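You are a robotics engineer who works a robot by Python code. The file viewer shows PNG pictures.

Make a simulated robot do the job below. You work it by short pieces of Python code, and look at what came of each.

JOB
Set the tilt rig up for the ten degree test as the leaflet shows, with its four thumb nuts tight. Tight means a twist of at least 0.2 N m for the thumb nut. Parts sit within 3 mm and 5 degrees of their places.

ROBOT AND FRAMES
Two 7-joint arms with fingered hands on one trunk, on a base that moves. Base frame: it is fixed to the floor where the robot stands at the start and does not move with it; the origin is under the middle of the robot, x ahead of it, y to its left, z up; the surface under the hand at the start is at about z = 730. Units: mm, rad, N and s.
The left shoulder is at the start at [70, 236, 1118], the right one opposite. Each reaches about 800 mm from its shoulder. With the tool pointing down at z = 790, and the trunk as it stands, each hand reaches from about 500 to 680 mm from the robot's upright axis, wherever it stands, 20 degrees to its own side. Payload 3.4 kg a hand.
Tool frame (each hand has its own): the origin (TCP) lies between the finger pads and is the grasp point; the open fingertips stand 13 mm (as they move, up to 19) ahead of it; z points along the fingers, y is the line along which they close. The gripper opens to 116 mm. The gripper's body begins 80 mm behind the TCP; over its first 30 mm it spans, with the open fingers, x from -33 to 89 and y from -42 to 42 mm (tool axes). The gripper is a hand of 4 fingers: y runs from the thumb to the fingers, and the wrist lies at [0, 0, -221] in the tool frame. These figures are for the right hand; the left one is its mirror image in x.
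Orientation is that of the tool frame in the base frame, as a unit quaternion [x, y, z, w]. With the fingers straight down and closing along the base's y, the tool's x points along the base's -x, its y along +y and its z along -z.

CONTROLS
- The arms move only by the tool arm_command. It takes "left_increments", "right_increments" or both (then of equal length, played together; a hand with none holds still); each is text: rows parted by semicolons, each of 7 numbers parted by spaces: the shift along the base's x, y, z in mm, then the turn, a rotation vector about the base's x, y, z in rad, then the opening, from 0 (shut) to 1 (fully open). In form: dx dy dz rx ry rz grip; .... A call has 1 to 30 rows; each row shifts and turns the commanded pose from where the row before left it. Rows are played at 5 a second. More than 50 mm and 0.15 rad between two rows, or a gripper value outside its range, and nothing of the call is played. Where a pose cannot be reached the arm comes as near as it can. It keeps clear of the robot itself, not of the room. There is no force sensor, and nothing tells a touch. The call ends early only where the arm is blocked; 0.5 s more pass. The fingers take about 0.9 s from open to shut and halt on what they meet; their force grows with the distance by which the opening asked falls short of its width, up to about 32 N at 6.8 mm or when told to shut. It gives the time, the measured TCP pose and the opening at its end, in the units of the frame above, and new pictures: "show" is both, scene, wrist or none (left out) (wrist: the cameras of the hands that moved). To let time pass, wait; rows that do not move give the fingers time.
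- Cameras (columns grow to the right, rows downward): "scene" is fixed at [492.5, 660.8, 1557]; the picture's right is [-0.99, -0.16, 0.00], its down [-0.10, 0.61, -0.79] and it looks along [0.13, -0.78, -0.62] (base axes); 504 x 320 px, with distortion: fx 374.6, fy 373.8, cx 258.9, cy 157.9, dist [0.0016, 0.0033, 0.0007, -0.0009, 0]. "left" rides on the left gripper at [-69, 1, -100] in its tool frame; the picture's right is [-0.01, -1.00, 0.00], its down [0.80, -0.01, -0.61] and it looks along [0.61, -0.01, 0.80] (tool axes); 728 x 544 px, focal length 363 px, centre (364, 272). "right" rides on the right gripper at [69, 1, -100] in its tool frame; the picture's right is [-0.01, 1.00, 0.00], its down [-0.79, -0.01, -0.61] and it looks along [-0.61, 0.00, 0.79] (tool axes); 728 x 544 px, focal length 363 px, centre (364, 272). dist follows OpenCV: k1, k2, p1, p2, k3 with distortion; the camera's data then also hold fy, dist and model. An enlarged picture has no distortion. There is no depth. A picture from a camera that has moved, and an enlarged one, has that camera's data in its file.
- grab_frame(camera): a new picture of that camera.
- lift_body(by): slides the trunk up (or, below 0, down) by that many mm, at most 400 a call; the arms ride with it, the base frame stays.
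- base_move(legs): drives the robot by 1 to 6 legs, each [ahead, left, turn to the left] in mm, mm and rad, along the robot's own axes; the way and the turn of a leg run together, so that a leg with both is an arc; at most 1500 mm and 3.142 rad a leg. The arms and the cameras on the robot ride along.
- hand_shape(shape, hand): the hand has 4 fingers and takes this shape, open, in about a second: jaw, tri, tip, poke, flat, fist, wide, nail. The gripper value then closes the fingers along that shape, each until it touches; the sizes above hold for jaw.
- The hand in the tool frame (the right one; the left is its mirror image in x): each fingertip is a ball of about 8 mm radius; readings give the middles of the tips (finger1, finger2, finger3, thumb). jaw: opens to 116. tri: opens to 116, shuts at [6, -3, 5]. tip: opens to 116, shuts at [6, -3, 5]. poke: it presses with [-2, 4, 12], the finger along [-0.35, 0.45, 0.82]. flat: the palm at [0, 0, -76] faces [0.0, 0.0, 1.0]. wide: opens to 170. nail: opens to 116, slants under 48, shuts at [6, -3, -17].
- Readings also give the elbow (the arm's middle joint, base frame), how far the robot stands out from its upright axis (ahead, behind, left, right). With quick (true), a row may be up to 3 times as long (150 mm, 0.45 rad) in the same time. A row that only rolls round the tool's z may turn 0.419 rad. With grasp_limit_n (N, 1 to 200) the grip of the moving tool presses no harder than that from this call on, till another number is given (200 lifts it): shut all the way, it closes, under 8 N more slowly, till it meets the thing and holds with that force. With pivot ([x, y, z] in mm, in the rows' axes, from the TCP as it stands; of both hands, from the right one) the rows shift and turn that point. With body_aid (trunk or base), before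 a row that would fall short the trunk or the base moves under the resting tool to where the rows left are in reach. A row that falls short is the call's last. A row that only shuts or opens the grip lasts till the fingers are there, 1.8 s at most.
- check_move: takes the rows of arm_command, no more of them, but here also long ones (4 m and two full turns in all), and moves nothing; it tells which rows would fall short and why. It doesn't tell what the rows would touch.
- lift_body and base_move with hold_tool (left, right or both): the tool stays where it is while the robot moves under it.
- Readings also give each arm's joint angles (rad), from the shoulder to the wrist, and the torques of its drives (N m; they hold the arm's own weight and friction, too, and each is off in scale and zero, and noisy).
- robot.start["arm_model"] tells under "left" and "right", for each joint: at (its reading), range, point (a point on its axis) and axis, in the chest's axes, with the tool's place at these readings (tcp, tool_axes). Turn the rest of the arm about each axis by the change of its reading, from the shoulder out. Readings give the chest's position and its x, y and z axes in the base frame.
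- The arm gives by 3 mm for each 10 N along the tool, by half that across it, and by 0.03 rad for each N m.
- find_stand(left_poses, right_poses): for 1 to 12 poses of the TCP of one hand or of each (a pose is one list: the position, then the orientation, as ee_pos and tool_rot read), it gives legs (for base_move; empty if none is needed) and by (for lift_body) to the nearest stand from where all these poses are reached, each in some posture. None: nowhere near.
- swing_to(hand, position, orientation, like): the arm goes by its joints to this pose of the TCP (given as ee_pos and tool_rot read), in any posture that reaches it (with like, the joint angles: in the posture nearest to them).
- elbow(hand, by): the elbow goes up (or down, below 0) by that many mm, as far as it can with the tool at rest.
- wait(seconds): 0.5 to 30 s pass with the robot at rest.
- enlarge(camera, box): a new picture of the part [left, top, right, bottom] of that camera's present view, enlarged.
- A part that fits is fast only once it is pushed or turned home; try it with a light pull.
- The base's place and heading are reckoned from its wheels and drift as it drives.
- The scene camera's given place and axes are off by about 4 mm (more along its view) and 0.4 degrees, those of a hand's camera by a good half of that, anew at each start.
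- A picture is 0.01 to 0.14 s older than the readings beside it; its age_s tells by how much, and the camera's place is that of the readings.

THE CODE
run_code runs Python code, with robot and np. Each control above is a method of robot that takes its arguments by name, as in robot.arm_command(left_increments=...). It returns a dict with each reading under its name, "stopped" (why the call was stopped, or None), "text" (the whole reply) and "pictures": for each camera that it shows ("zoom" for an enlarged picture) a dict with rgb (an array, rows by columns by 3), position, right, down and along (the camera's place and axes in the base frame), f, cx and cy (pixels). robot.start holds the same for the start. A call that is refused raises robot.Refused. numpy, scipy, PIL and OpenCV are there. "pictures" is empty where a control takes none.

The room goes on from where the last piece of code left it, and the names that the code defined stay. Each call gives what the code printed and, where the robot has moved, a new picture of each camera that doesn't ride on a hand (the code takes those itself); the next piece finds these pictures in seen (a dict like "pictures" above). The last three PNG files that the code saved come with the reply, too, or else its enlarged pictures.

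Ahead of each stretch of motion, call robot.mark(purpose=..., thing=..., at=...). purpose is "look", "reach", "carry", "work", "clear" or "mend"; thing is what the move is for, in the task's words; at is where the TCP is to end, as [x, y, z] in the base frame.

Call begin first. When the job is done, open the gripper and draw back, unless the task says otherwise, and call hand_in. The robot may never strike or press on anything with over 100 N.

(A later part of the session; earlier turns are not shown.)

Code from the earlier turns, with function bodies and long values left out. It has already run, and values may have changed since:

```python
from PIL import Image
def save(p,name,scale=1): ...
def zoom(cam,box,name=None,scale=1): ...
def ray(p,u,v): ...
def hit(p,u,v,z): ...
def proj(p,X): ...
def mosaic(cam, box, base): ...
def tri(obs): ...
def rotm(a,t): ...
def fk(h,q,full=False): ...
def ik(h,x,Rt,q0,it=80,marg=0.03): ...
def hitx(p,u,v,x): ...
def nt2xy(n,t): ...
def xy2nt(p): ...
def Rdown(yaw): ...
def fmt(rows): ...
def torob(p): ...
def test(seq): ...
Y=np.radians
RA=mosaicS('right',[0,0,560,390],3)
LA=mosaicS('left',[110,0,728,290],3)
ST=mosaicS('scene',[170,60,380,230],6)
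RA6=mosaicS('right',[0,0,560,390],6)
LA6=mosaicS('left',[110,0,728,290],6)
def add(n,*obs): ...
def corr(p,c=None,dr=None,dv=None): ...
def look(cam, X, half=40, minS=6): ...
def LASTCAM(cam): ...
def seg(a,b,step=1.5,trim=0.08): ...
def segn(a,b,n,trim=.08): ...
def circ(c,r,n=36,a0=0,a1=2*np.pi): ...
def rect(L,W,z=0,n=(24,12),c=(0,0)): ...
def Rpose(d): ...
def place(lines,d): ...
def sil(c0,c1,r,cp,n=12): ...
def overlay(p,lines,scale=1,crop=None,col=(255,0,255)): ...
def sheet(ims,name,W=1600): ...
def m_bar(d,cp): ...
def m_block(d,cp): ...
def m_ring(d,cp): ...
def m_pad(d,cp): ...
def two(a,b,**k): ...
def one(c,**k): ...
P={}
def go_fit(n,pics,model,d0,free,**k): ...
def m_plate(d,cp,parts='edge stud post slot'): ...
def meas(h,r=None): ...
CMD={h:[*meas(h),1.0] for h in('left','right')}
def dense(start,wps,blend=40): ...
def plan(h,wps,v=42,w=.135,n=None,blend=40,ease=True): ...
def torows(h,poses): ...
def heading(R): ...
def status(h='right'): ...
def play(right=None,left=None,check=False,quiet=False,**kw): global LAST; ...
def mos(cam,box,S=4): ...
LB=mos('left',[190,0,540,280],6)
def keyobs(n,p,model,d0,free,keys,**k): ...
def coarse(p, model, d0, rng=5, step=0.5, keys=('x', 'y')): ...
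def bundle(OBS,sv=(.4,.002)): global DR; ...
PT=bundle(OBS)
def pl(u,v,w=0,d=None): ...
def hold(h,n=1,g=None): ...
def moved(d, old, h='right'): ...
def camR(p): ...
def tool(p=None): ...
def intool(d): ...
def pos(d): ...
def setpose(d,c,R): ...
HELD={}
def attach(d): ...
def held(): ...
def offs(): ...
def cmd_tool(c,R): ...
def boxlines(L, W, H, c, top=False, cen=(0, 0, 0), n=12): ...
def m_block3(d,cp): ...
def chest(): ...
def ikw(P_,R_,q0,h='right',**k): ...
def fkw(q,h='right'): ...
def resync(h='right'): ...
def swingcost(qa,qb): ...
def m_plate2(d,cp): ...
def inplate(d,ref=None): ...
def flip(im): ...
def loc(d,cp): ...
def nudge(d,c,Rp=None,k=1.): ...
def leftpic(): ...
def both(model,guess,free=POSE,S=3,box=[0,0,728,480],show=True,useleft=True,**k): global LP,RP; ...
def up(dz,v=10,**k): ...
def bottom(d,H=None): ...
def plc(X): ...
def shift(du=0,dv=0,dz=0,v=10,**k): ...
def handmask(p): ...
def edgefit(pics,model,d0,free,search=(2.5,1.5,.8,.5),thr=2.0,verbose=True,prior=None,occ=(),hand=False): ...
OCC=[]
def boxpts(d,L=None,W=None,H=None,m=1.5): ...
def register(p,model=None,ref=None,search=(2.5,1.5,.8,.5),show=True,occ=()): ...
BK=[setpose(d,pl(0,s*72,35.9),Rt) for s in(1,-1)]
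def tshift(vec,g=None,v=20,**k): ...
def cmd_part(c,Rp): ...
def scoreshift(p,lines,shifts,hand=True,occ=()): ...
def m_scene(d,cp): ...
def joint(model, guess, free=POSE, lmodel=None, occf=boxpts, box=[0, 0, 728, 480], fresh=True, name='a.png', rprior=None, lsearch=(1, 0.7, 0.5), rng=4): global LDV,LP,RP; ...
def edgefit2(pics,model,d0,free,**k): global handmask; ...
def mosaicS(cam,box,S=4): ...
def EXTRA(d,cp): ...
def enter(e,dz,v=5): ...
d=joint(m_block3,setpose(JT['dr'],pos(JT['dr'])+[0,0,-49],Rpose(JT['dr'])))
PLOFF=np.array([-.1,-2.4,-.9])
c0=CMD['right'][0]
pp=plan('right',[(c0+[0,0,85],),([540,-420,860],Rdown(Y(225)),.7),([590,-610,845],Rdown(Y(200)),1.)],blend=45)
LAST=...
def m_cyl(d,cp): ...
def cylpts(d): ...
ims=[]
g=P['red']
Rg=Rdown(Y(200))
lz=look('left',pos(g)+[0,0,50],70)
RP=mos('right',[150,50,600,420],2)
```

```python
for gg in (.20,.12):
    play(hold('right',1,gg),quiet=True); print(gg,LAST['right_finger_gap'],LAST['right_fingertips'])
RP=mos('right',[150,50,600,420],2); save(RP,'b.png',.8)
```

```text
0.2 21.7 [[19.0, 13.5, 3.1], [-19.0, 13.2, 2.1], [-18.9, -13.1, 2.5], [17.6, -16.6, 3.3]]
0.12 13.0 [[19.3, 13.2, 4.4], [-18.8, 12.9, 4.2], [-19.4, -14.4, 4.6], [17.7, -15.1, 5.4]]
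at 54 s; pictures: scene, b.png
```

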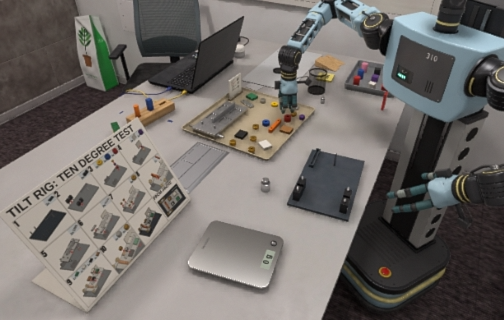

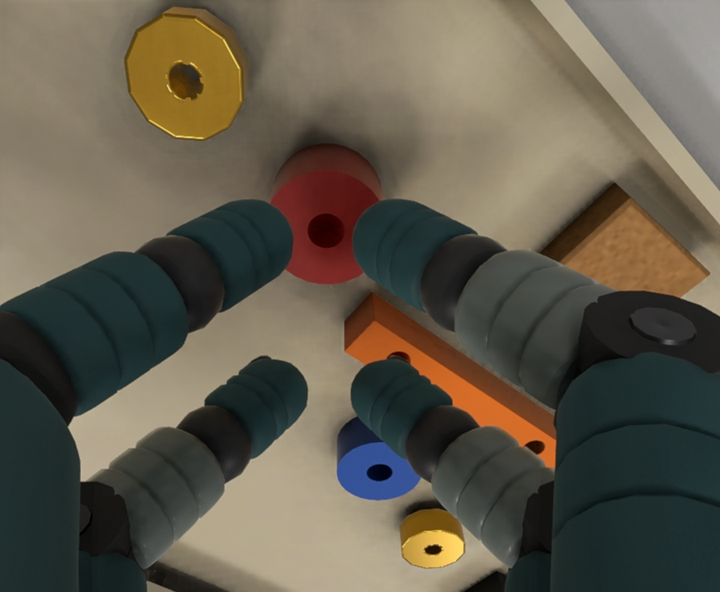

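```python
ims=[]
for gg in (.16,.20,.24,.28):
    play(hold('right',1,gg),quiet=True); print(gg,LAST['clock'],LAST['right_finger_gap'],LAST['right_fingertips'])
    ims.append(np.asarray(LASTCAM('right')['rgb'])[120:420,130:600])
sheet(ims,'a.png',1000)
```

```text
0.16 54.7 17.8 [[18.6, 17.7, 4.8], [-18.9, 16.9, 4.4], [-18.7, -17.8, 5.1], [17.5, -17.5, 5.3]]
0.2 55.3 22.2 [[18.6, 19.9, 3.6], [-18.6, 18.8, 4.3], [-18.6, -19.2, 5.4], [17.3, -18.6, 4.8]]
0.24 55.9 26.8 [[19.4, 21.5, 5.5], [-18.4, 21.7, 3.4], [-19.9, -21.9, 4.8], [17.8, -22.1, 4.4]]
0.28 56.5 31.1 [[19.2, 23.5, 4.8], [-18.9, 24.0, 4.5], [-19.2, -23.3, 4.9], [18.4, -24.5, 4.5]]
at 57 s; pictures: scene, a.png
```

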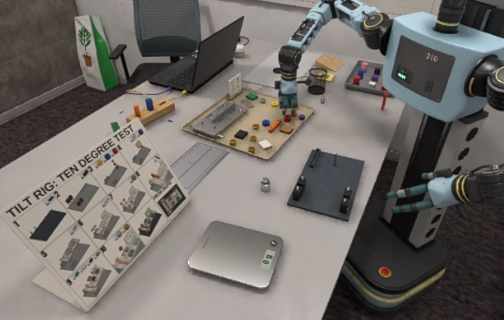

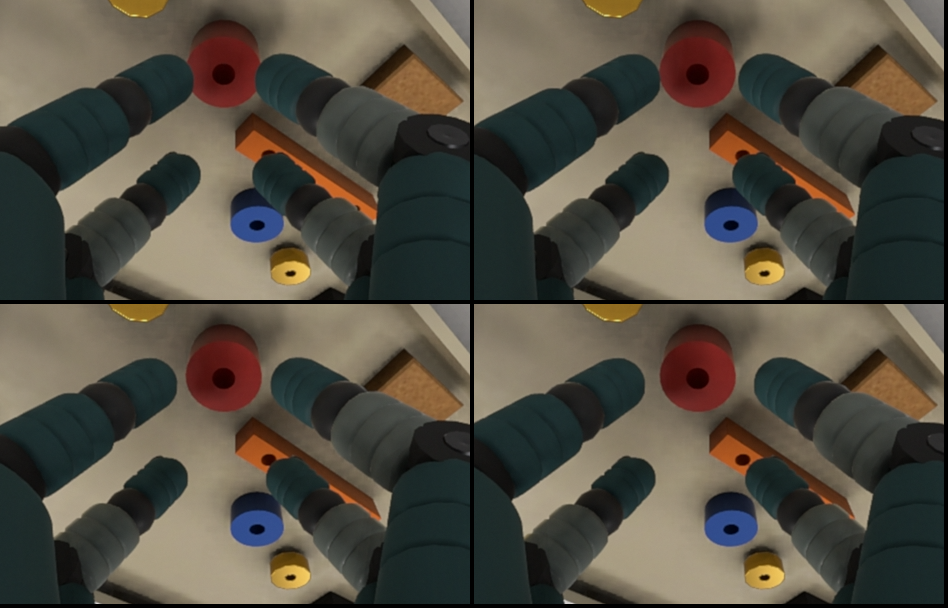

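```python
RQ=mos('right',[0,0,728,480],3); ims=[]
def fitshow(n,pics,model,g,free,cz=True,**k):
    if cz: g=coarse(pics[0],model,g,5)
    print(n,end=' '); P[n]=edgefit(pics,model,g,free,search=(1.5,1,.7,.5),hand=True,**k)
    for p in pics: ims.append(overlay(p,model(P[n],corr(p)['position']),.8,30))
def padguess(p,uv,z):
    X=np.array([hit(corr(p),u,v,z) for u,v in uv]); c=X.mean(0); a=X[1]-X[0]+X[2]-X[3]; b_=X[3]-X[0]+X[2]-X[1]
    return dict(x=c[0],y=c[1],z=z,yaw=np.arctan2(a[1],a[0]),L=np.linalg.norm(a)/2,W=np.linalg.norm(b_)/2)
RA['dv']=RA6['dv']; LA['dv']=LA6['dv']
for n,uv in dict(green=[(127,271),(219,396),(343,355),(256,222)],cork=[(1197,330),(1256,435),(1387,352),(1334,241)],white=[(1326,751),(1445,749),(1462,663),(1336,665)],black=[(1030,793),(1094,867),(1167,826),(1103,754)]).items():
    g=padguess(RA,uv,744); print(n,{k:round(v,2) for k,v in g.items()})
    fitshow(n,[RA6],m_pad,g,['x','y','yaw','L','W'],cz=False,thr=1)
g=two(PT['s1a'],PT['s1b'],L=72,W=20,hr=3.7); g.update(z=741,hs=26); fitshow('s1',[RA6],m_bar,g,['x','y','z','yaw','L','W','hr'])
g=two(PT['s2a'],PT['s2b'],L=72,W=20,hr=3.7); g.update(z=741,hs=26,y=g['y']+3); fitshow('s2',[LA6],m_bar,g,['x','y','z','yaw','W','hr'])
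for n in('n1','n2','n3'): fitshow(n,[RA6],m_ring,one(PT[n],r=12.7,hr=3.3),['x','y'])
fitshow('n4',[RQ],m_ring,one(PT['n4'],r=12.7,hr=3.3),['x','y'])
fitshow('steel',[RA6],m_ring,one(PT['steel'],r=11.5),['x','y','r']); fitshow('brass',[RA6],m_ring,one(PT['brass'],r=11.5),['x','y','r'])
P['orange']=edgefit([RA6],m_bar,coarse(RA6,m_bar,dict(P['orange'],z=748,L=89.8,W=13.8,hs=30)),['x','y','z','yaw'])
sheet(ims,'a.png',1800)
q=corr(RA); print('tray',[hit(q,u,v,745) for u,v in[(1300,5),(1590,765),(1575,805),(800,1118),(5,215),(200,5)]])
print('purple',tri([(corr(LB),2099.4-1.2*1302,1679.4-1.2*339),(corr(ST),792,328)]))
save(RQ,'b.png',.6)
```

```text
green {'x': np.float64(761.97), 'y': np.float64(-798.68), 'z': 744, 'yaw': np.float64(0.95), 'L': np.float64(35.37), 'W': np.float64(43.13)}
green {'x': 762.18, 'y': -798.9, 'yaw': 0.9573, 'L': 35.83, 'W': 43.63} n 80 in 80 med 0.012
cork {'x': np.float64(578.3), 'y': np.float64(-558.76), 'z': 744, 'yaw': np.float64(1.27), 'L': np.float64(35.49), 'W': np.float64(43.25)}
cork {'x': 578.35, 'y': -558.67, 'yaw': 1.2641, 'L': 35.87, 'W': 44.03} n 80 in 80 med 0.018
white {'x': np.float64(643.73), 'y': np.float64(-442.06), 'z': 744, 'yaw': np.float64(2.27), 'L': np.float64(43.97), 'W': np.float64(36.05)}
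white {'x': 643.75, 'y': -442.06, 'yaw': 2.2713, 'L': 43.98, 'W': 35.9} n 80 in 80 med 0.011
black {'x': np.float64(745.58), 'y': np.float64(-495.09), 'z': 744, 'yaw': np.float64(1.29), 'L': np.float64(42.98), 'W': np.float64(33.89)}
black {'x': 746.37, 'y': -495.08, 'yaw': 1.2732, 'L': 43.87, 'W': 34.3} n 80 in 80 med 0.017
s1 {'x': 771.84, 'y': -738.02, 'z': 738.18, 'yaw': 2.4227, 'L': 71.54, 'W': 21.33, 'hr': 3.8} n 120 in 120 med 0.019
s2 {'x': 580.84, 'y': -747.48, 'z': 739.15, 'yaw': 2.9326, 'W': 21.96, 'hr': 3.63} n 110 in 106 med 0.019
n1 {'x': 699.84, 'y': -554.55} n 72 in 49 med 0.149
n2 {'x': 694.35, 'y': -471.99} n 72 in 63 med 0.093
n3 {'x': 687.33, 'y': -401.73} n 72 in 42 med 0.115
n4 {'x': 562.85, 'y': -679.15} n 69 in 42 med 0.151
steel {'x': 707.42, 'y': -768.34, 'r': 11.38} n 48 in 40 med 0.084
brass {'x': 765.35, 'y': -433.53, 'r': 11.64} n 48 in 36 med 0.099
{'x': 626.87, 'y': -576.52, 'z': 748.36, 'yaw': 1.2292} n 120 in 118 med 0.049
tray [array([ 521.71, -613.71,  745.  ]), array([ 613.79, -366.36,  745.  ]), array([ 628.6 , -355.19,  745.  ]), array([ 979.96, -491.18,  745.  ]), array([ 774.05, -853.34,  745.  ]), array([ 691.57, -823.73,  745.  ])]
purple (array([ 524.97, -661.4 ,  751.13]), [0.05, 0.05])
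at 57 s; pictures: a.png, b.png
```

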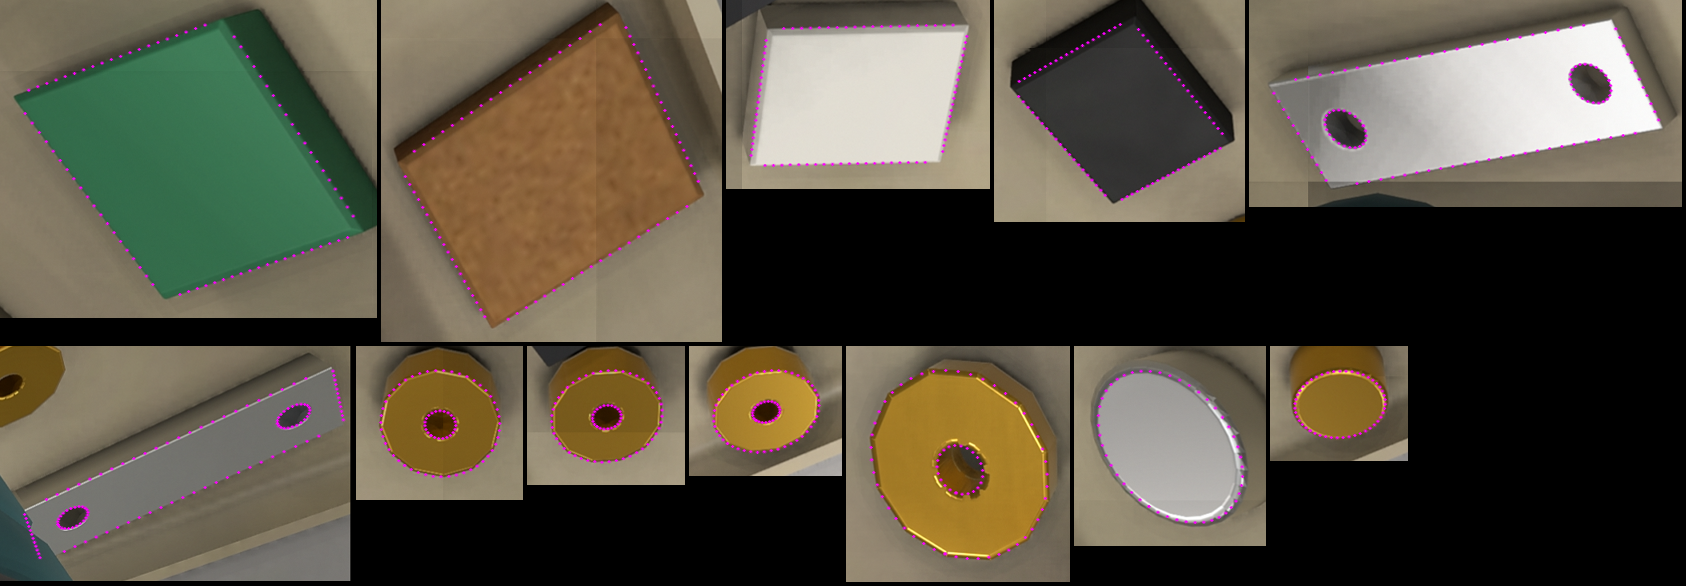

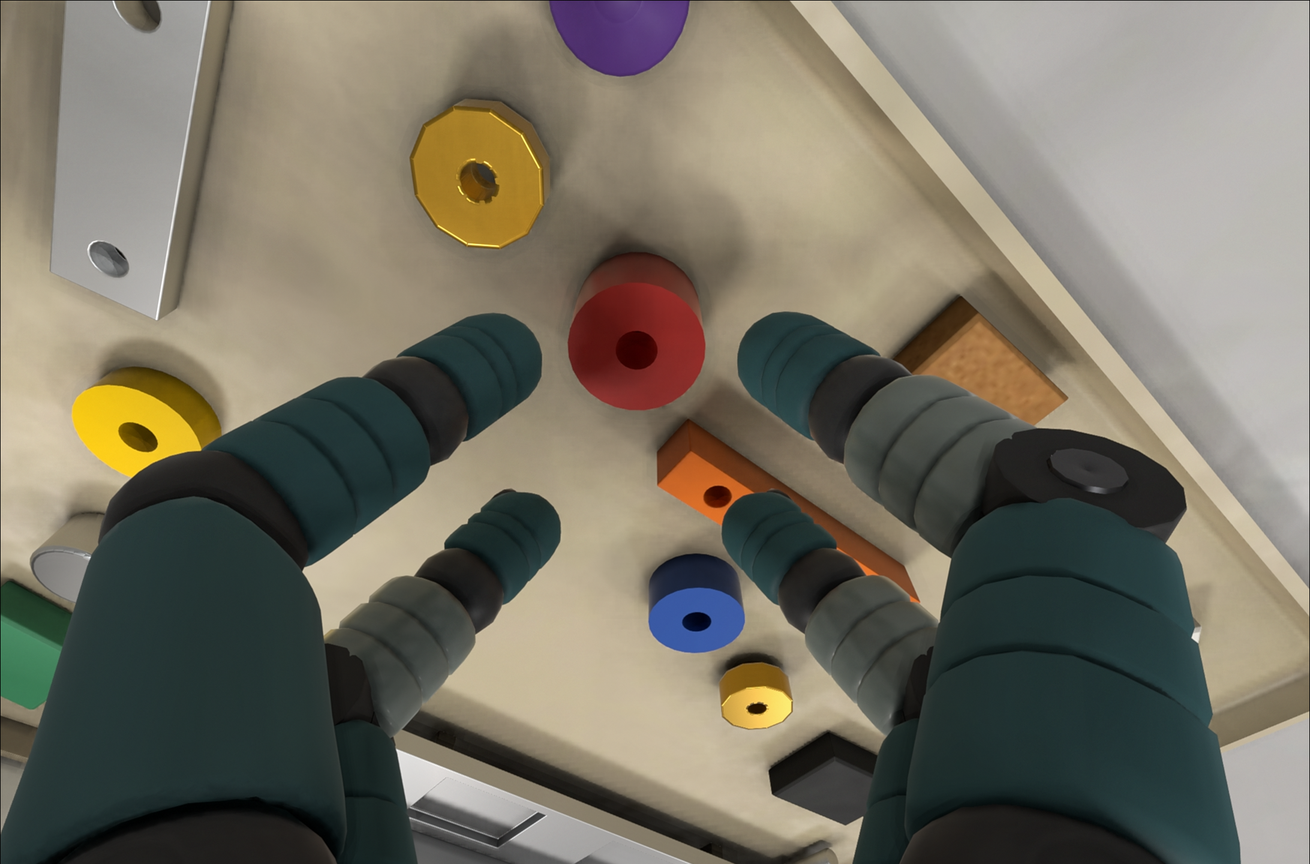

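```python
P['purple']=dict(x=525.,y=-661.4,z=751,r=12.5)
TRAY={}
for n in('green','cork','white','black','s1','s2','orange'): TRAY[n]=('box',n)
for n in('red','blue','yel','n1','n2','n3','n4','steel','brass','purple'): TRAY[n]=('cyl',n)
P['table']=dict(x=849,y=-586,yaw=Y(69.3),L=240,W=110,z=752); P['stand']=dict(x=838,y=-801,yaw=Y(68),L=103,W=18,z=745); TRAY['table']=('box','table'); TRAY['stand']=('box','stand')
WALL=[((521.7,-613.7),(613.8,-366.4)),((628.6,-355.2),(980,-491.2)),((774,-853.3),(691.6,-823.7))]
def clear2d(xy,skip=()):
    out=[]
    for n,(k,_) in TRAY.items():
        if n in skip: continue
        d=P[n]; v=np.array(xy[:2])-[d['x'],d['y']]
        if k=='cyl': out.append((np.linalg.norm(v)-max(d['r'],12),n))
        else:
            v=np.abs(rotm([0,0,1],-d['yaw'])[:2,:2]@v)-[d['L']/2,d['W']/2]; out.append((np.linalg.norm(np.maximum(v,0))+min(0,v.max()),n))
    for a,b_ in WALL:
        a=np.array(a);u=np.array(b_)-a;u/=np.linalg.norm(u); out.append((abs(u[0]*(xy[1]-a[1])-u[1]*(xy[0]-a[0]))-4,'wall'))
    return min(out)
def room(n,hd,ytip,gx=0,far=True):
    R=Rdown(Y(hd)); c=pos(P[n])-R@[gx,0,0]
    return min(clear2d(c+R@[sx*19,sy*(ytip+2),0],(n,)) for sx in((1,-1) if far else (1,)) for sy in(1,-1))
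for n in('red','blue','yel'):
    print(n,[(h,round(room(n,h,22)[0]-10)) for h in range(150,300,10)])
g=edgefit([RQ],m_cyl,coarse(RQ,m_cyl,dict(P['red'],H=20)),['x','y','z'],search=(1.5,1,.5),hand=True); print(intool(g),tool()[0]-CMD['right'][0])
```

```text
red [(150, 0), (160, -4), (170, -7), (180, -8), (190, -10), (200, -8), (210, -5), (220, 0), (230, 5), (240, 6), (250, 1), (260, -3), (270, -6), (280, -8), (290, -10)]
blue [(150, 2), (160, 1), (170, -1), (180, -2), (190, -3), (200, -5), (210, -6), (220, -5), (230, -4), (240, -2), (250, 1), (260, -2), (270, -4), (280, -5), (290, -6)]
yel [(150, 1), (160, 4), (170, 9), (180, 11), (190, 8), (200, 2), (210, -2), (220, -4), (230, -4), (240, -2), (250, 0), (260, 3), (270, 6), (280, 1), (290, -3)]
{'x': 583.21, 'y': -639.23, 'z': 753.03} n 112 in 109 med 0.033
[ 6.29 -1.18 37.51] [ 1.01 -0.25  0.55]
at 57 s; pictures: none, as the robot has not moved
```

```python
Rg=Rdown(Y(236))
play(plan('right',[([582.6,-639.4,772],Rg),([582.6,-639.4,751],Rg)],v=20,blend=8))
def inhand(model,g,free=('x','y','z'),name='a.png',rng=4,box=[180,60,560,400],**k):
    global RP
    RP=mos('right',box,3); g=edgefit([RP],model,coarse(RP,model,g,rng),list(free),search=(1.5,1,.7,.5),hand=True,thr=1,**k)
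    print('in tool',intool(g),'tips',LAST['right_fingertips']); sheet([overlay(RP,model(g,corr(RP)['position']),.7)],name); return g
g=inhand(m_cyl,g)
```

```text
r t 58.7 pos [ 583.1 -642.2  749.6] err [ 0.5 -2.8 -1.4] rot err [-0.94  1.77  3.59] hd 236.2 gap 31.2 q [ 0.88  1.76 -1.47  2.17  1.32 -1.03 -1.38] chest [  94.2 -505.2 1118.2] 
{'x': 583.51, 'y': -639.5, 'z': 752.14} n 112 in 110 med 0.029
in tool [-1.92  1.51 -2.44] tips [[19.2, 23.5, 4.8], [-18.9, 24.0, 4.5], [-19.2, -23.3, 4.9], [18.4, -24.5, 4.5]]
at 59 s; pictures: scene, a.png
```

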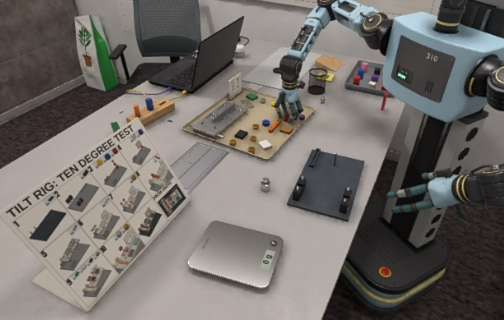

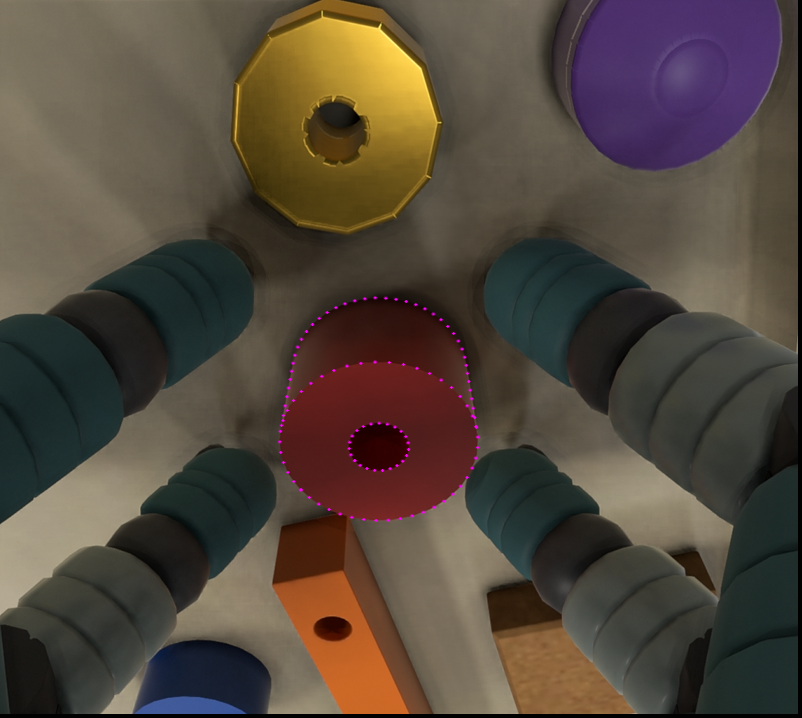

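```python
play(hold('right',1,.19)+hold('right',1,.12)+hold('right',1,.05))
g=inhand(m_cyl,g,free=('x','y','z','rx','ry'))
```

```text
r t 60.6 pos [ 582.9 -642.   750.1] err [ 0.3 -2.6 -0.9] rot err [0.   0.   0.88] hd 236.1 gap 5.7 q [ 0.88  1.76 -1.47  2.17  1.32 -1.03 -1.38] chest [  94.3 -505.2 1118.2] 
numpy/_core/fromnumeric.py:3860: RuntimeWarning: Mean of empty slice.
  return _methods._mean(a, axis=axis, dtype=dtype,
numpy/_core/_methods.py:144: RuntimeWarning: invalid value encountered in scalar divide
  ret = ret.dtype.type(ret / rcount)
{'x': 585.51, 'y': -643.5, 'z': 752.14, 'rx': 0.0, 'ry': 0.0} n 0 in 0 med nan
in tool [-1.85 -1.07 -0.78] tips [[18.9, 0.6, -1.5], [-19.0, 3.4, 0.6], [-19.4, -2.4, 1.8], [20.1, -4.1, 2.0]]
at 61 s; pictures: scene, a.png
```

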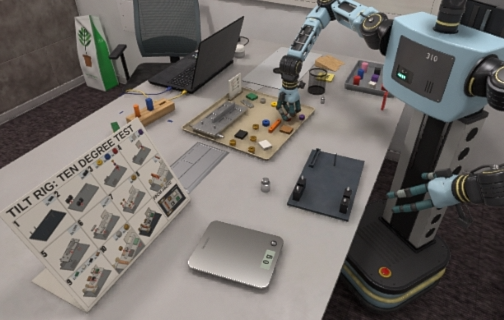

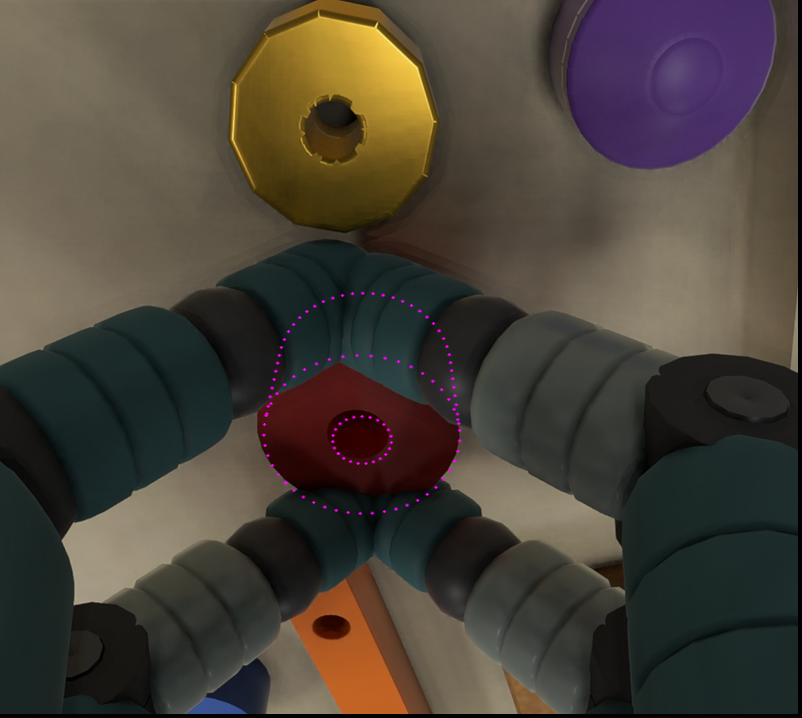

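```python
robot.mark(purpose='carry',thing='red spacer ring',at=list(pl(180,0,20)))
up(25,v=9)
def m_top(d,cp): return place([circ([0,0,0],d['r'],48),circ([0,0,0],d['hr'],36)],d)
RP=mos('right',[180,60,560,400],3); g['z']=777; g.update(x=583,y=-641)
g=edgefit([RP],m_top,coarse(RP,m_top,g,5),['x','y','z'],search=(1.5,1,.5),thr=1); print(intool(g),LAST['right_fingertips'])
sheet([overlay(RP,m_top(g,0),.7)],'a.png')
lz=look('left',pos(g),40); Image.fromarray(lz['rgb'][::-1,::-1]).resize((1092,816)).save('c.png')
```

```text
r t 61.8 pos [ 581.2 -638.3  775.7] err [-1.4  1.1 -0.3] rot err [0.   0.   0.88] hd 236.1 gap 4.5 q [ 0.91  1.81 -1.42  2.22  1.37 -1.09 -1.39] chest [  94.3 -505.2 1118.2] 
{'x': 580.74, 'y': -642.08, 'z': 775.54} n 76 in 65 med 0.046
[1.19 0.2  0.75] [[18.2, 7.9, 3.2], [-19.3, 8.1, 4.1], [-18.4, -8.9, 4.1], [18.4, -9.5, 3.7]]
at 62 s; pictures: scene, a.png, c.png
```

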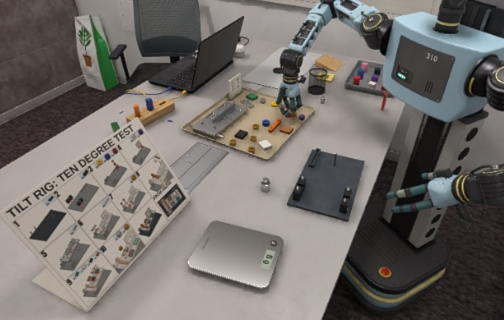

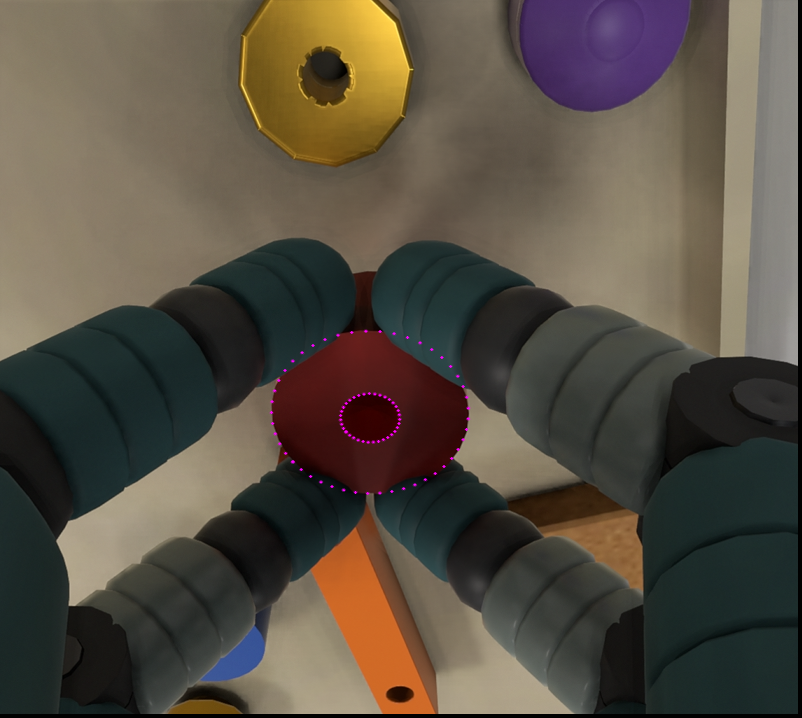

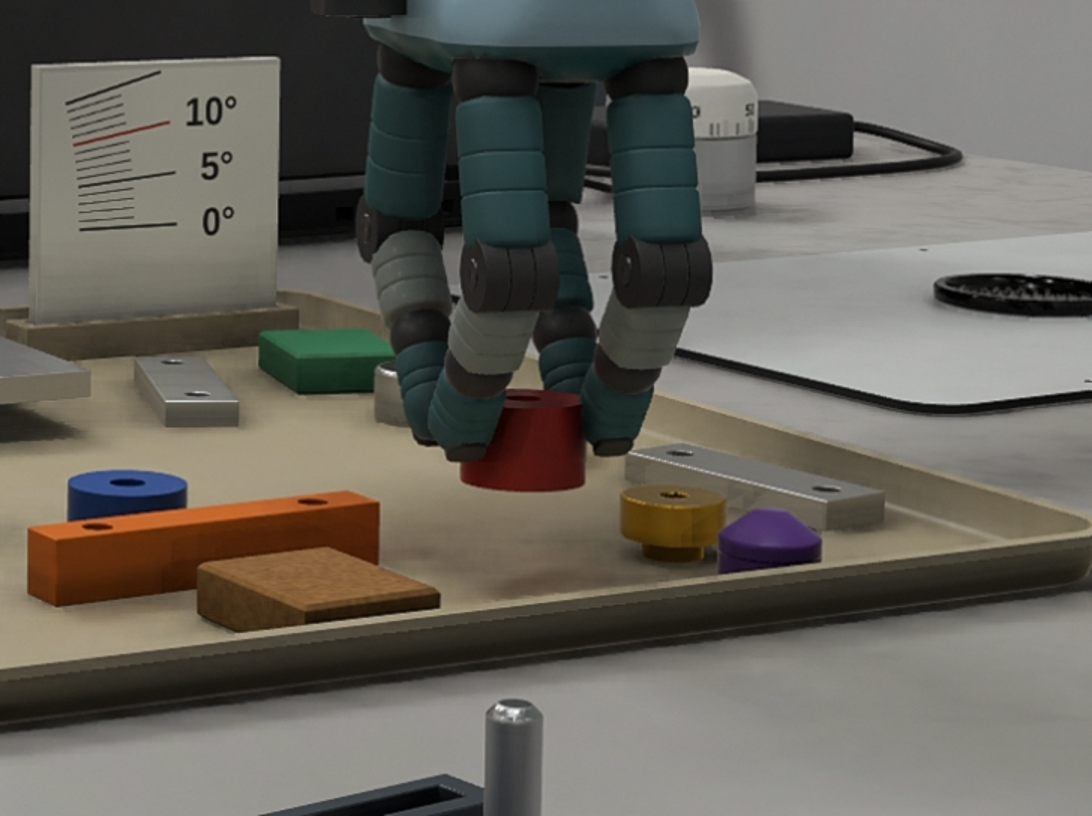

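```python
g.update(rx=0,ry=0,yaw=0); attach(g); HELD['t']=np.array([.5,.2,.5]); HELD['R']=CMD['right'][1].T@np.eye(3)
def postlines(d,cp): return []
Rg=Rdown(Y(215)); POSTH=52.6
c=pl(180,0,POSTH+20+4)+PLOFF-Rg@HELD['t']
c0=CMD['right'][0]
pp=plan('right',[(c0+[0,0,45],),([530,-480,845],Rdown(Y(225))),(c+[0,0,25],Rg),(c,Rg)],blend=35,v=35)
if play(pp,check=True): play(pp)
def m_cylL(d,cp):
    c=loc(d,cp); a=np.arctan2(c[1],c[0]); hw=np.arccos(min(.99,d['r']/max(1e-3,np.hypot(c[0],c[1]))))
    return place([circ([0,0,-d['H']],d['r'],40,a-hw*.97,a+hw*.97),circ([0,0,0],d['r'],30,a-hw*.5,a+hw*.5)]+sil([0,0,-1],[0,0,-d['H']+.5],d['r'],c,16),d)
d=joint(m_top,setpose(g,c+Rg@HELD['t'],np.eye(3)),free=['x','y','z','rx','ry'],rprior=dict(rx=.02,ry=.02),lmodel=m_cylL,occf=cylpts); print(plc(bottom(d)),LAST['right_fingertips'])
```

```text
in tool [1.19 0.2  0.75]
14 rows: every row is in reach
right 
r t 65.9 pos [ 387.7 -364.9  818.6] err [-1.58 -0.57  0.07] rot err [ 0.6  -1.91  2.9 ] hd 215.2 gap 6.1 q [ 1.1   0.66 -1.42  2.25  1.19 -1.69  0.04] chest [  94.6 -504.4 1117.5] 
{'x': 387.25, 'y': -362.48, 'z': 820.91, 'rx': -0.0033, 'ry': -0.0003} n 20 in 12 med 0.167
reg left [ 1.18  0.79  1.17 -0.31  1.17 -2.48]
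{'x': 385.49, 'y': -361.27, 'z': 820.14, 'yaw': -0.0013, 'ry': -0.0023, 'rx': -0.0019} n 160 in 128 med 0.031
 shift [-1.75  1.22 -0.77] pose [179.9   -3.45  77.81] [-1371.64    -2.31    -1.91]
[179.93  -3.39  57.81] [[19.7, 11.1, 5.0], [-19.0, 10.8, 4.4], [-19.1, -11.0, 4.9], [18.8, -10.3, 4.1]]
at 66 s; pictures: scene, a.png
```

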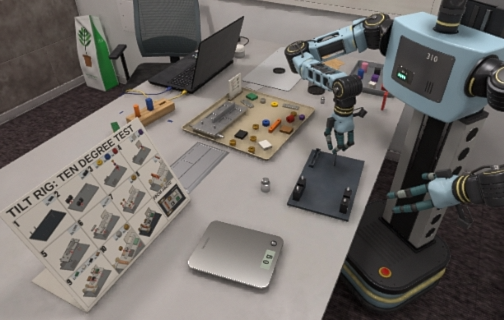

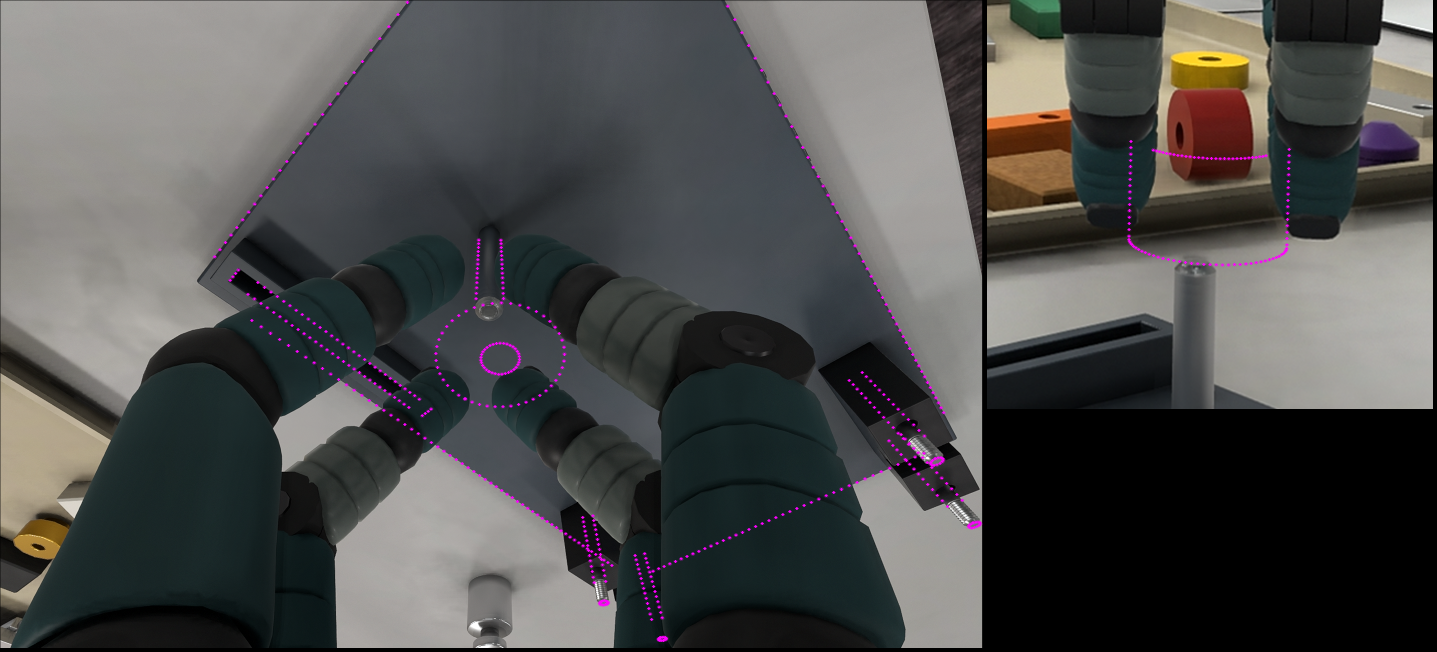

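```python
sz=look('scene',[580,-630,750],60); save(sz,'b.png',2)
lz=look('left',[580,-630,750],40); Image.fromarray(lz['rgb'][::-1,::-1]).resize((1092,816)).save('c.png')
```

```text
at 66 s; pictures: b.png, c.png
```

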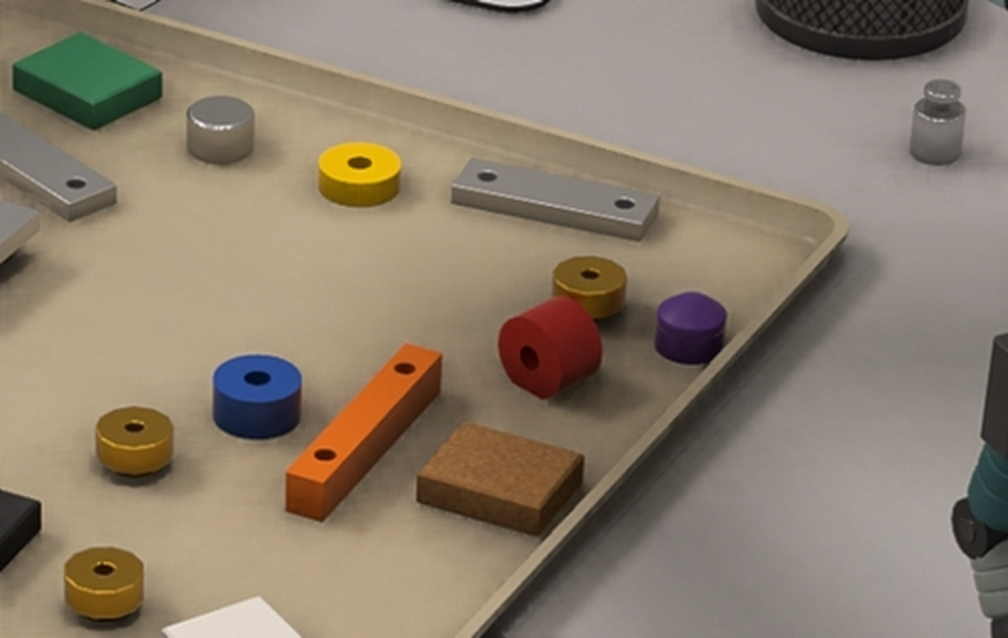

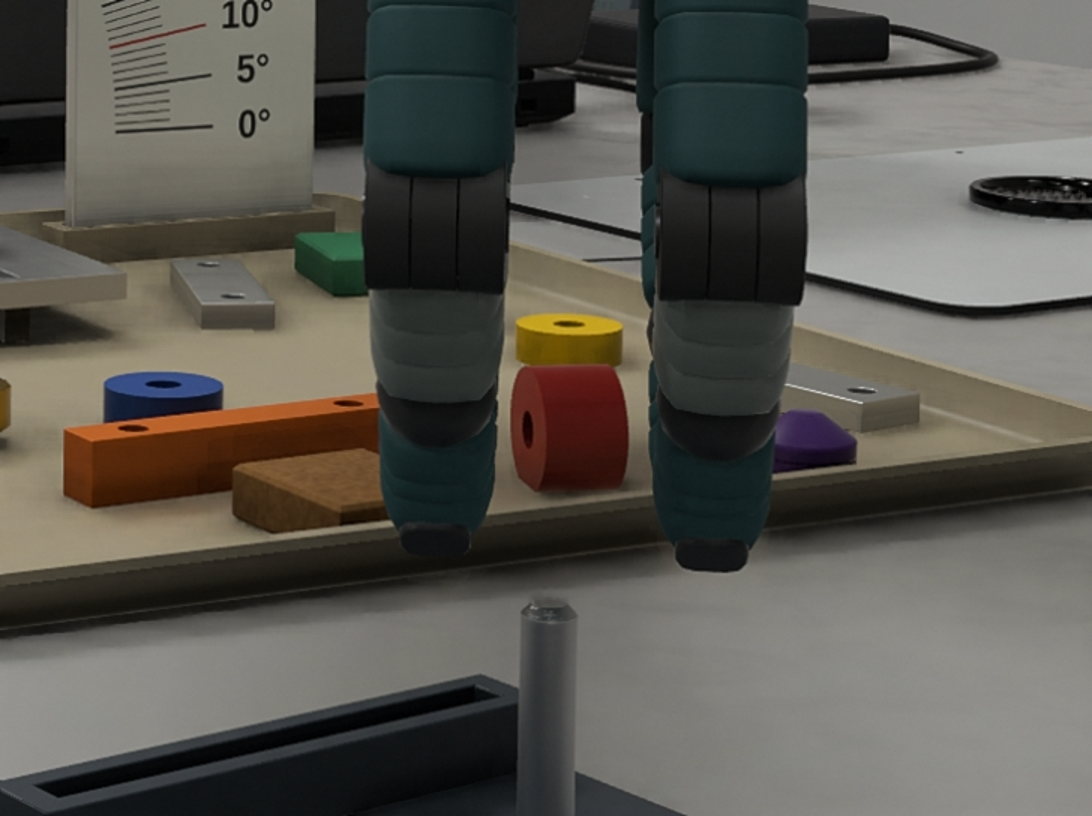

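```python
lz['dv']=LDV.copy()
X,e=tri([(corr(sz),529/2,356/2),(corr(lz),727-528/1.5,543-429/1.5)]); print(X,e)
def m_side(d,cp):
    L=[circ([0,0,0],d['r'],48),circ([0,0,0],d['hr'],24)]; c=loc(d,cp); a=np.arctan2(c[1],c[0])
    L+=[circ([0,0,-d['H']],d['r'],24,a-1.4,a+1.4)]+sil([0,0,-1],[0,0,-d['H']+1],d['r'],c,8); return place(L,d)
X=hit(corr(lz),727-528/1.5,543-429/1.5,747.5) if False else X
g=dict(P['red'],x=X[0],y=X[1],z=X[2],yaw=Y(55),ry=np.pi/2,rx=0,H=20)
g=edgefit([sz,lz],m_side,g,['x','y','z','yaw'],search=(3,2,1,.6))
sheet([overlay(sz,m_side(g,corr(sz)['position']),3,30),flip(overlay(lz,m_side(g,corr(lz)['position']),3,30))],'a.png')
ax=Rpose(g)[:,2]; cen=pos(g)-10*ax; print(cen,ax,np.degrees(g['yaw']))
for s in(1,-1): print(s,cen+s*25*ax,clear2d(cen+s*25*ax,('red',)),'finger',clear2d(cen-s*22*ax,('red',)))
print(clear2d(cen,('red',)))
```

```text
[ 575.82 -623.8   745.38] [0.16, 0.16]
{'x': 576.03, 'y': -623.9, 'z': 745.03, 'yaw': 0.9006} n 215 in 116 med 0.169
[ 569.82 -631.74  745.03] [0.62 0.78 0.  ] 51.59889486475428
1 [ 585.35 -612.15  745.03] (np.float64(20.44817755855985), 'orange') finger (np.float64(18.203620977599403), 'n4')
-1 [ 554.29 -651.33  745.03] (np.float64(16.40532333867961), 'n4') finger (np.float64(21.93329195265539), 'orange')
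(np.float64(35.22079615329881), 'n4')
at 66 s; pictures: a.png
```

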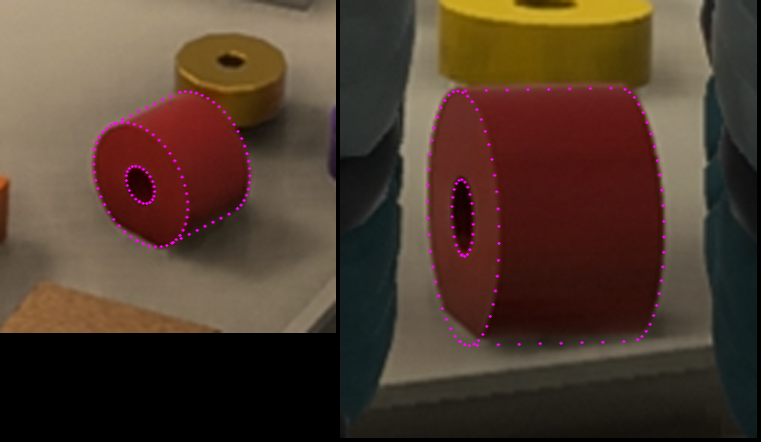

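```python
def Rtilt(hd,tilt): return Rdown(hd)@rotm([0,1,0],-tilt)   # tilt>0: camera side down
Rg=Rtilt(Y(141.6),Y(12)); print(Rg@[1,0,0])
thumb=np.array([18.5,-28.5,4.8])
st=cen-23*ax; st[2]=757
c=st-Rg@thumb
robot.mark(purpose='mend',thing='red spacer ring',at=list(c))
c0=CMD['right'][0]
pp=plan('right',[(c0+[10,-10,25],),([530,-480,845],Rdown(Y(185)),.35),(c+[0,0,70],Rg,.35),(c+[0,0,22],)],blend=35)
if play(pp,check=True): play(pp)
RP=mos('right',[180,60,560,400],3); save(RP,'a.png',.7); print(LAST['right_fingertips'])
lz=look('left',cen,50); Image.fromarray(lz['rgb'][::-1,::-1]).resize((1092,816)).save('c.png')
```

```text
[-0.77  0.61 -0.21]
13 rows: every row is in reach
right 
r t 69.6 pos [ 589.5 -641.8  786.4] err [ 2.86 -3.75 -1.14] rot err [-0.73  1.71 -0.18] hd 141.6 gap 39.9 q [ 0.84  1.78 -1.34  2.33  1.12 -1.21  0.49] chest [  94.6 -505.2 1117.9] 
[[19.0, 27.9, 4.3], [-18.4, 27.6, 5.6], [-19.4, -28.0, 5.0], [19.1, -28.3, 4.7]]
at 70 s; pictures: scene, a.png, c.png
```

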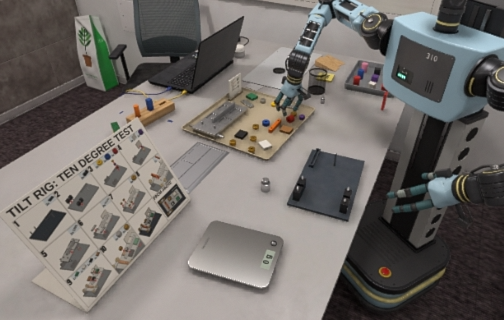

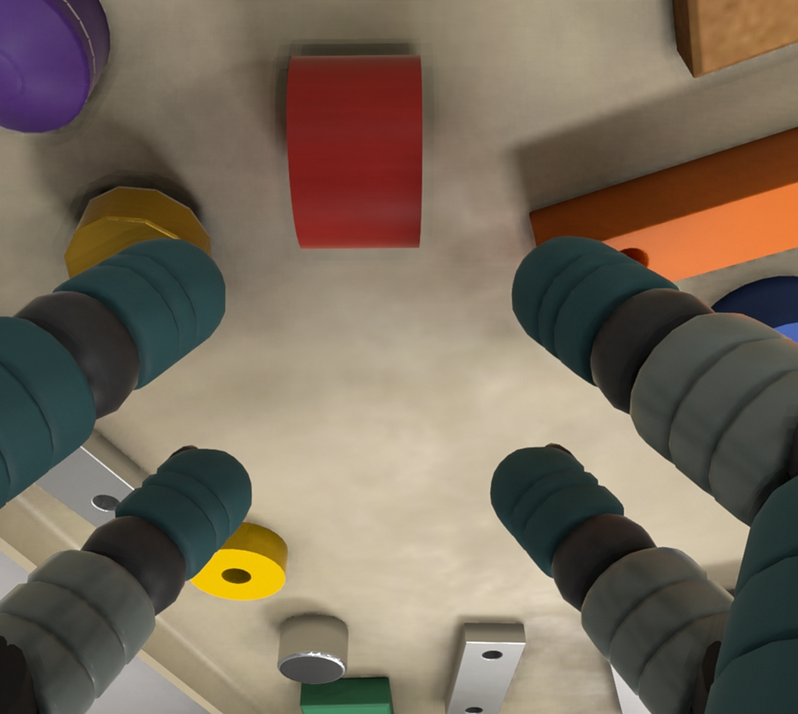

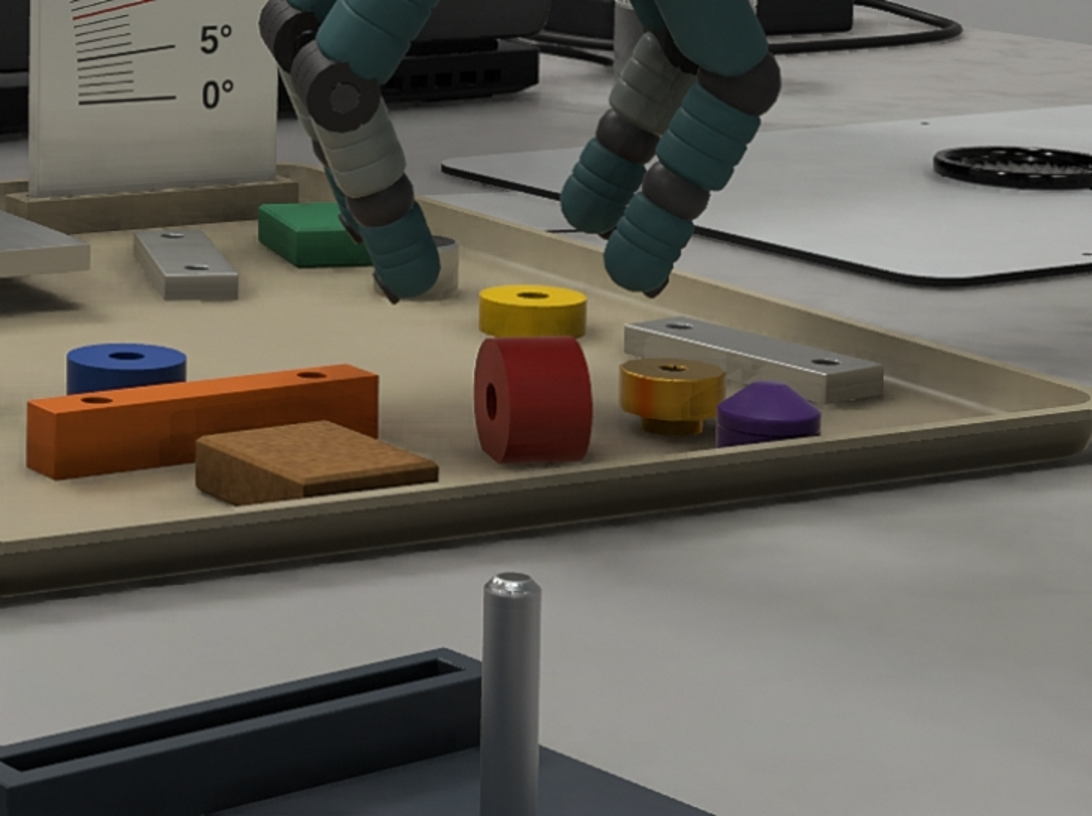

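```python
def m_rim(d,cp):
    c=loc(d,cp); a=np.arctan2(c[1],c[0]); return place([circ([0,0,z],d['r'],24,a-1.2,a+1.2) for z in(0,-d['H'])]+sil([0,0,-1],[0,0,-d['H']+1],d['r'],c,12),d)
g2=edgefit([RP],m_rim,coarse(RP,m_rim,dict(g,z=746.5),5),['x','y','z','yaw'],search=(2,1,.6))
p_,R_=tool(RP); ax=Rpose(g2)[:,2]; cen2=pos(g2)-10*ax; print(cen2,p_-CMD['right'][0])
e=CMD['right'][0]-p_
piv=cen2+10*ax; piv[2]=cen2[2]-13
def arc(th): 
    v=np.array([-28,23.]); v=np.array([v[0]*np.cos(th)+v[1]*np.sin(th),-v[0]*np.sin(th)+v[1]*np.cos(th)]); return piv+v[0]*ax+[0,0,v[1]]-Rg@thumb+e
print(arc(0)-CMD['right'][0],piv)
play(plan('right',[(arc(0)-4*ax+[0,0,8],),(arc(0)-4*ax,)],v=12,blend=2),quiet=True)
play([[arc(0),Rg,.35]]+[[arc(Y(t)),Rg,.35] for t in(8,16,24,32,40,48,56)]+[[arc(Y(56))+[0,0,8],Rg,.35]])
RP=mos('right',[180,60,560,400],3); save(RP,'a.png',.7)
lz=look('left',cen,50); Image.fromarray(lz['rgb'][::-1,::-1]).resize((1092,816)).save('c.png')
```

```text
{'x': 577.08, 'y': -622.18, 'z': 745.69, 'yaw': 0.9053} n 72 in 72 med 0.015
[ 570.91 -630.05  745.69] [ 2.23 -4.07  0.01]
[  2.03   9.63 -23.32] [ 577.08 -622.18  732.69]
r t 73.2 pos [ 606.9 -604.9  785.2] err [-1.16 -1.19 -0.09] rot err [ 0.12  3.52 -2.13] hd 141.5 gap 39.9 q [ 0.86  1.61 -1.29  2.23  1.13 -1.32  0.52] chest [  94.7 -505.  1117.9]
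at 73 s; pictures: scene, a.png, c.png
```

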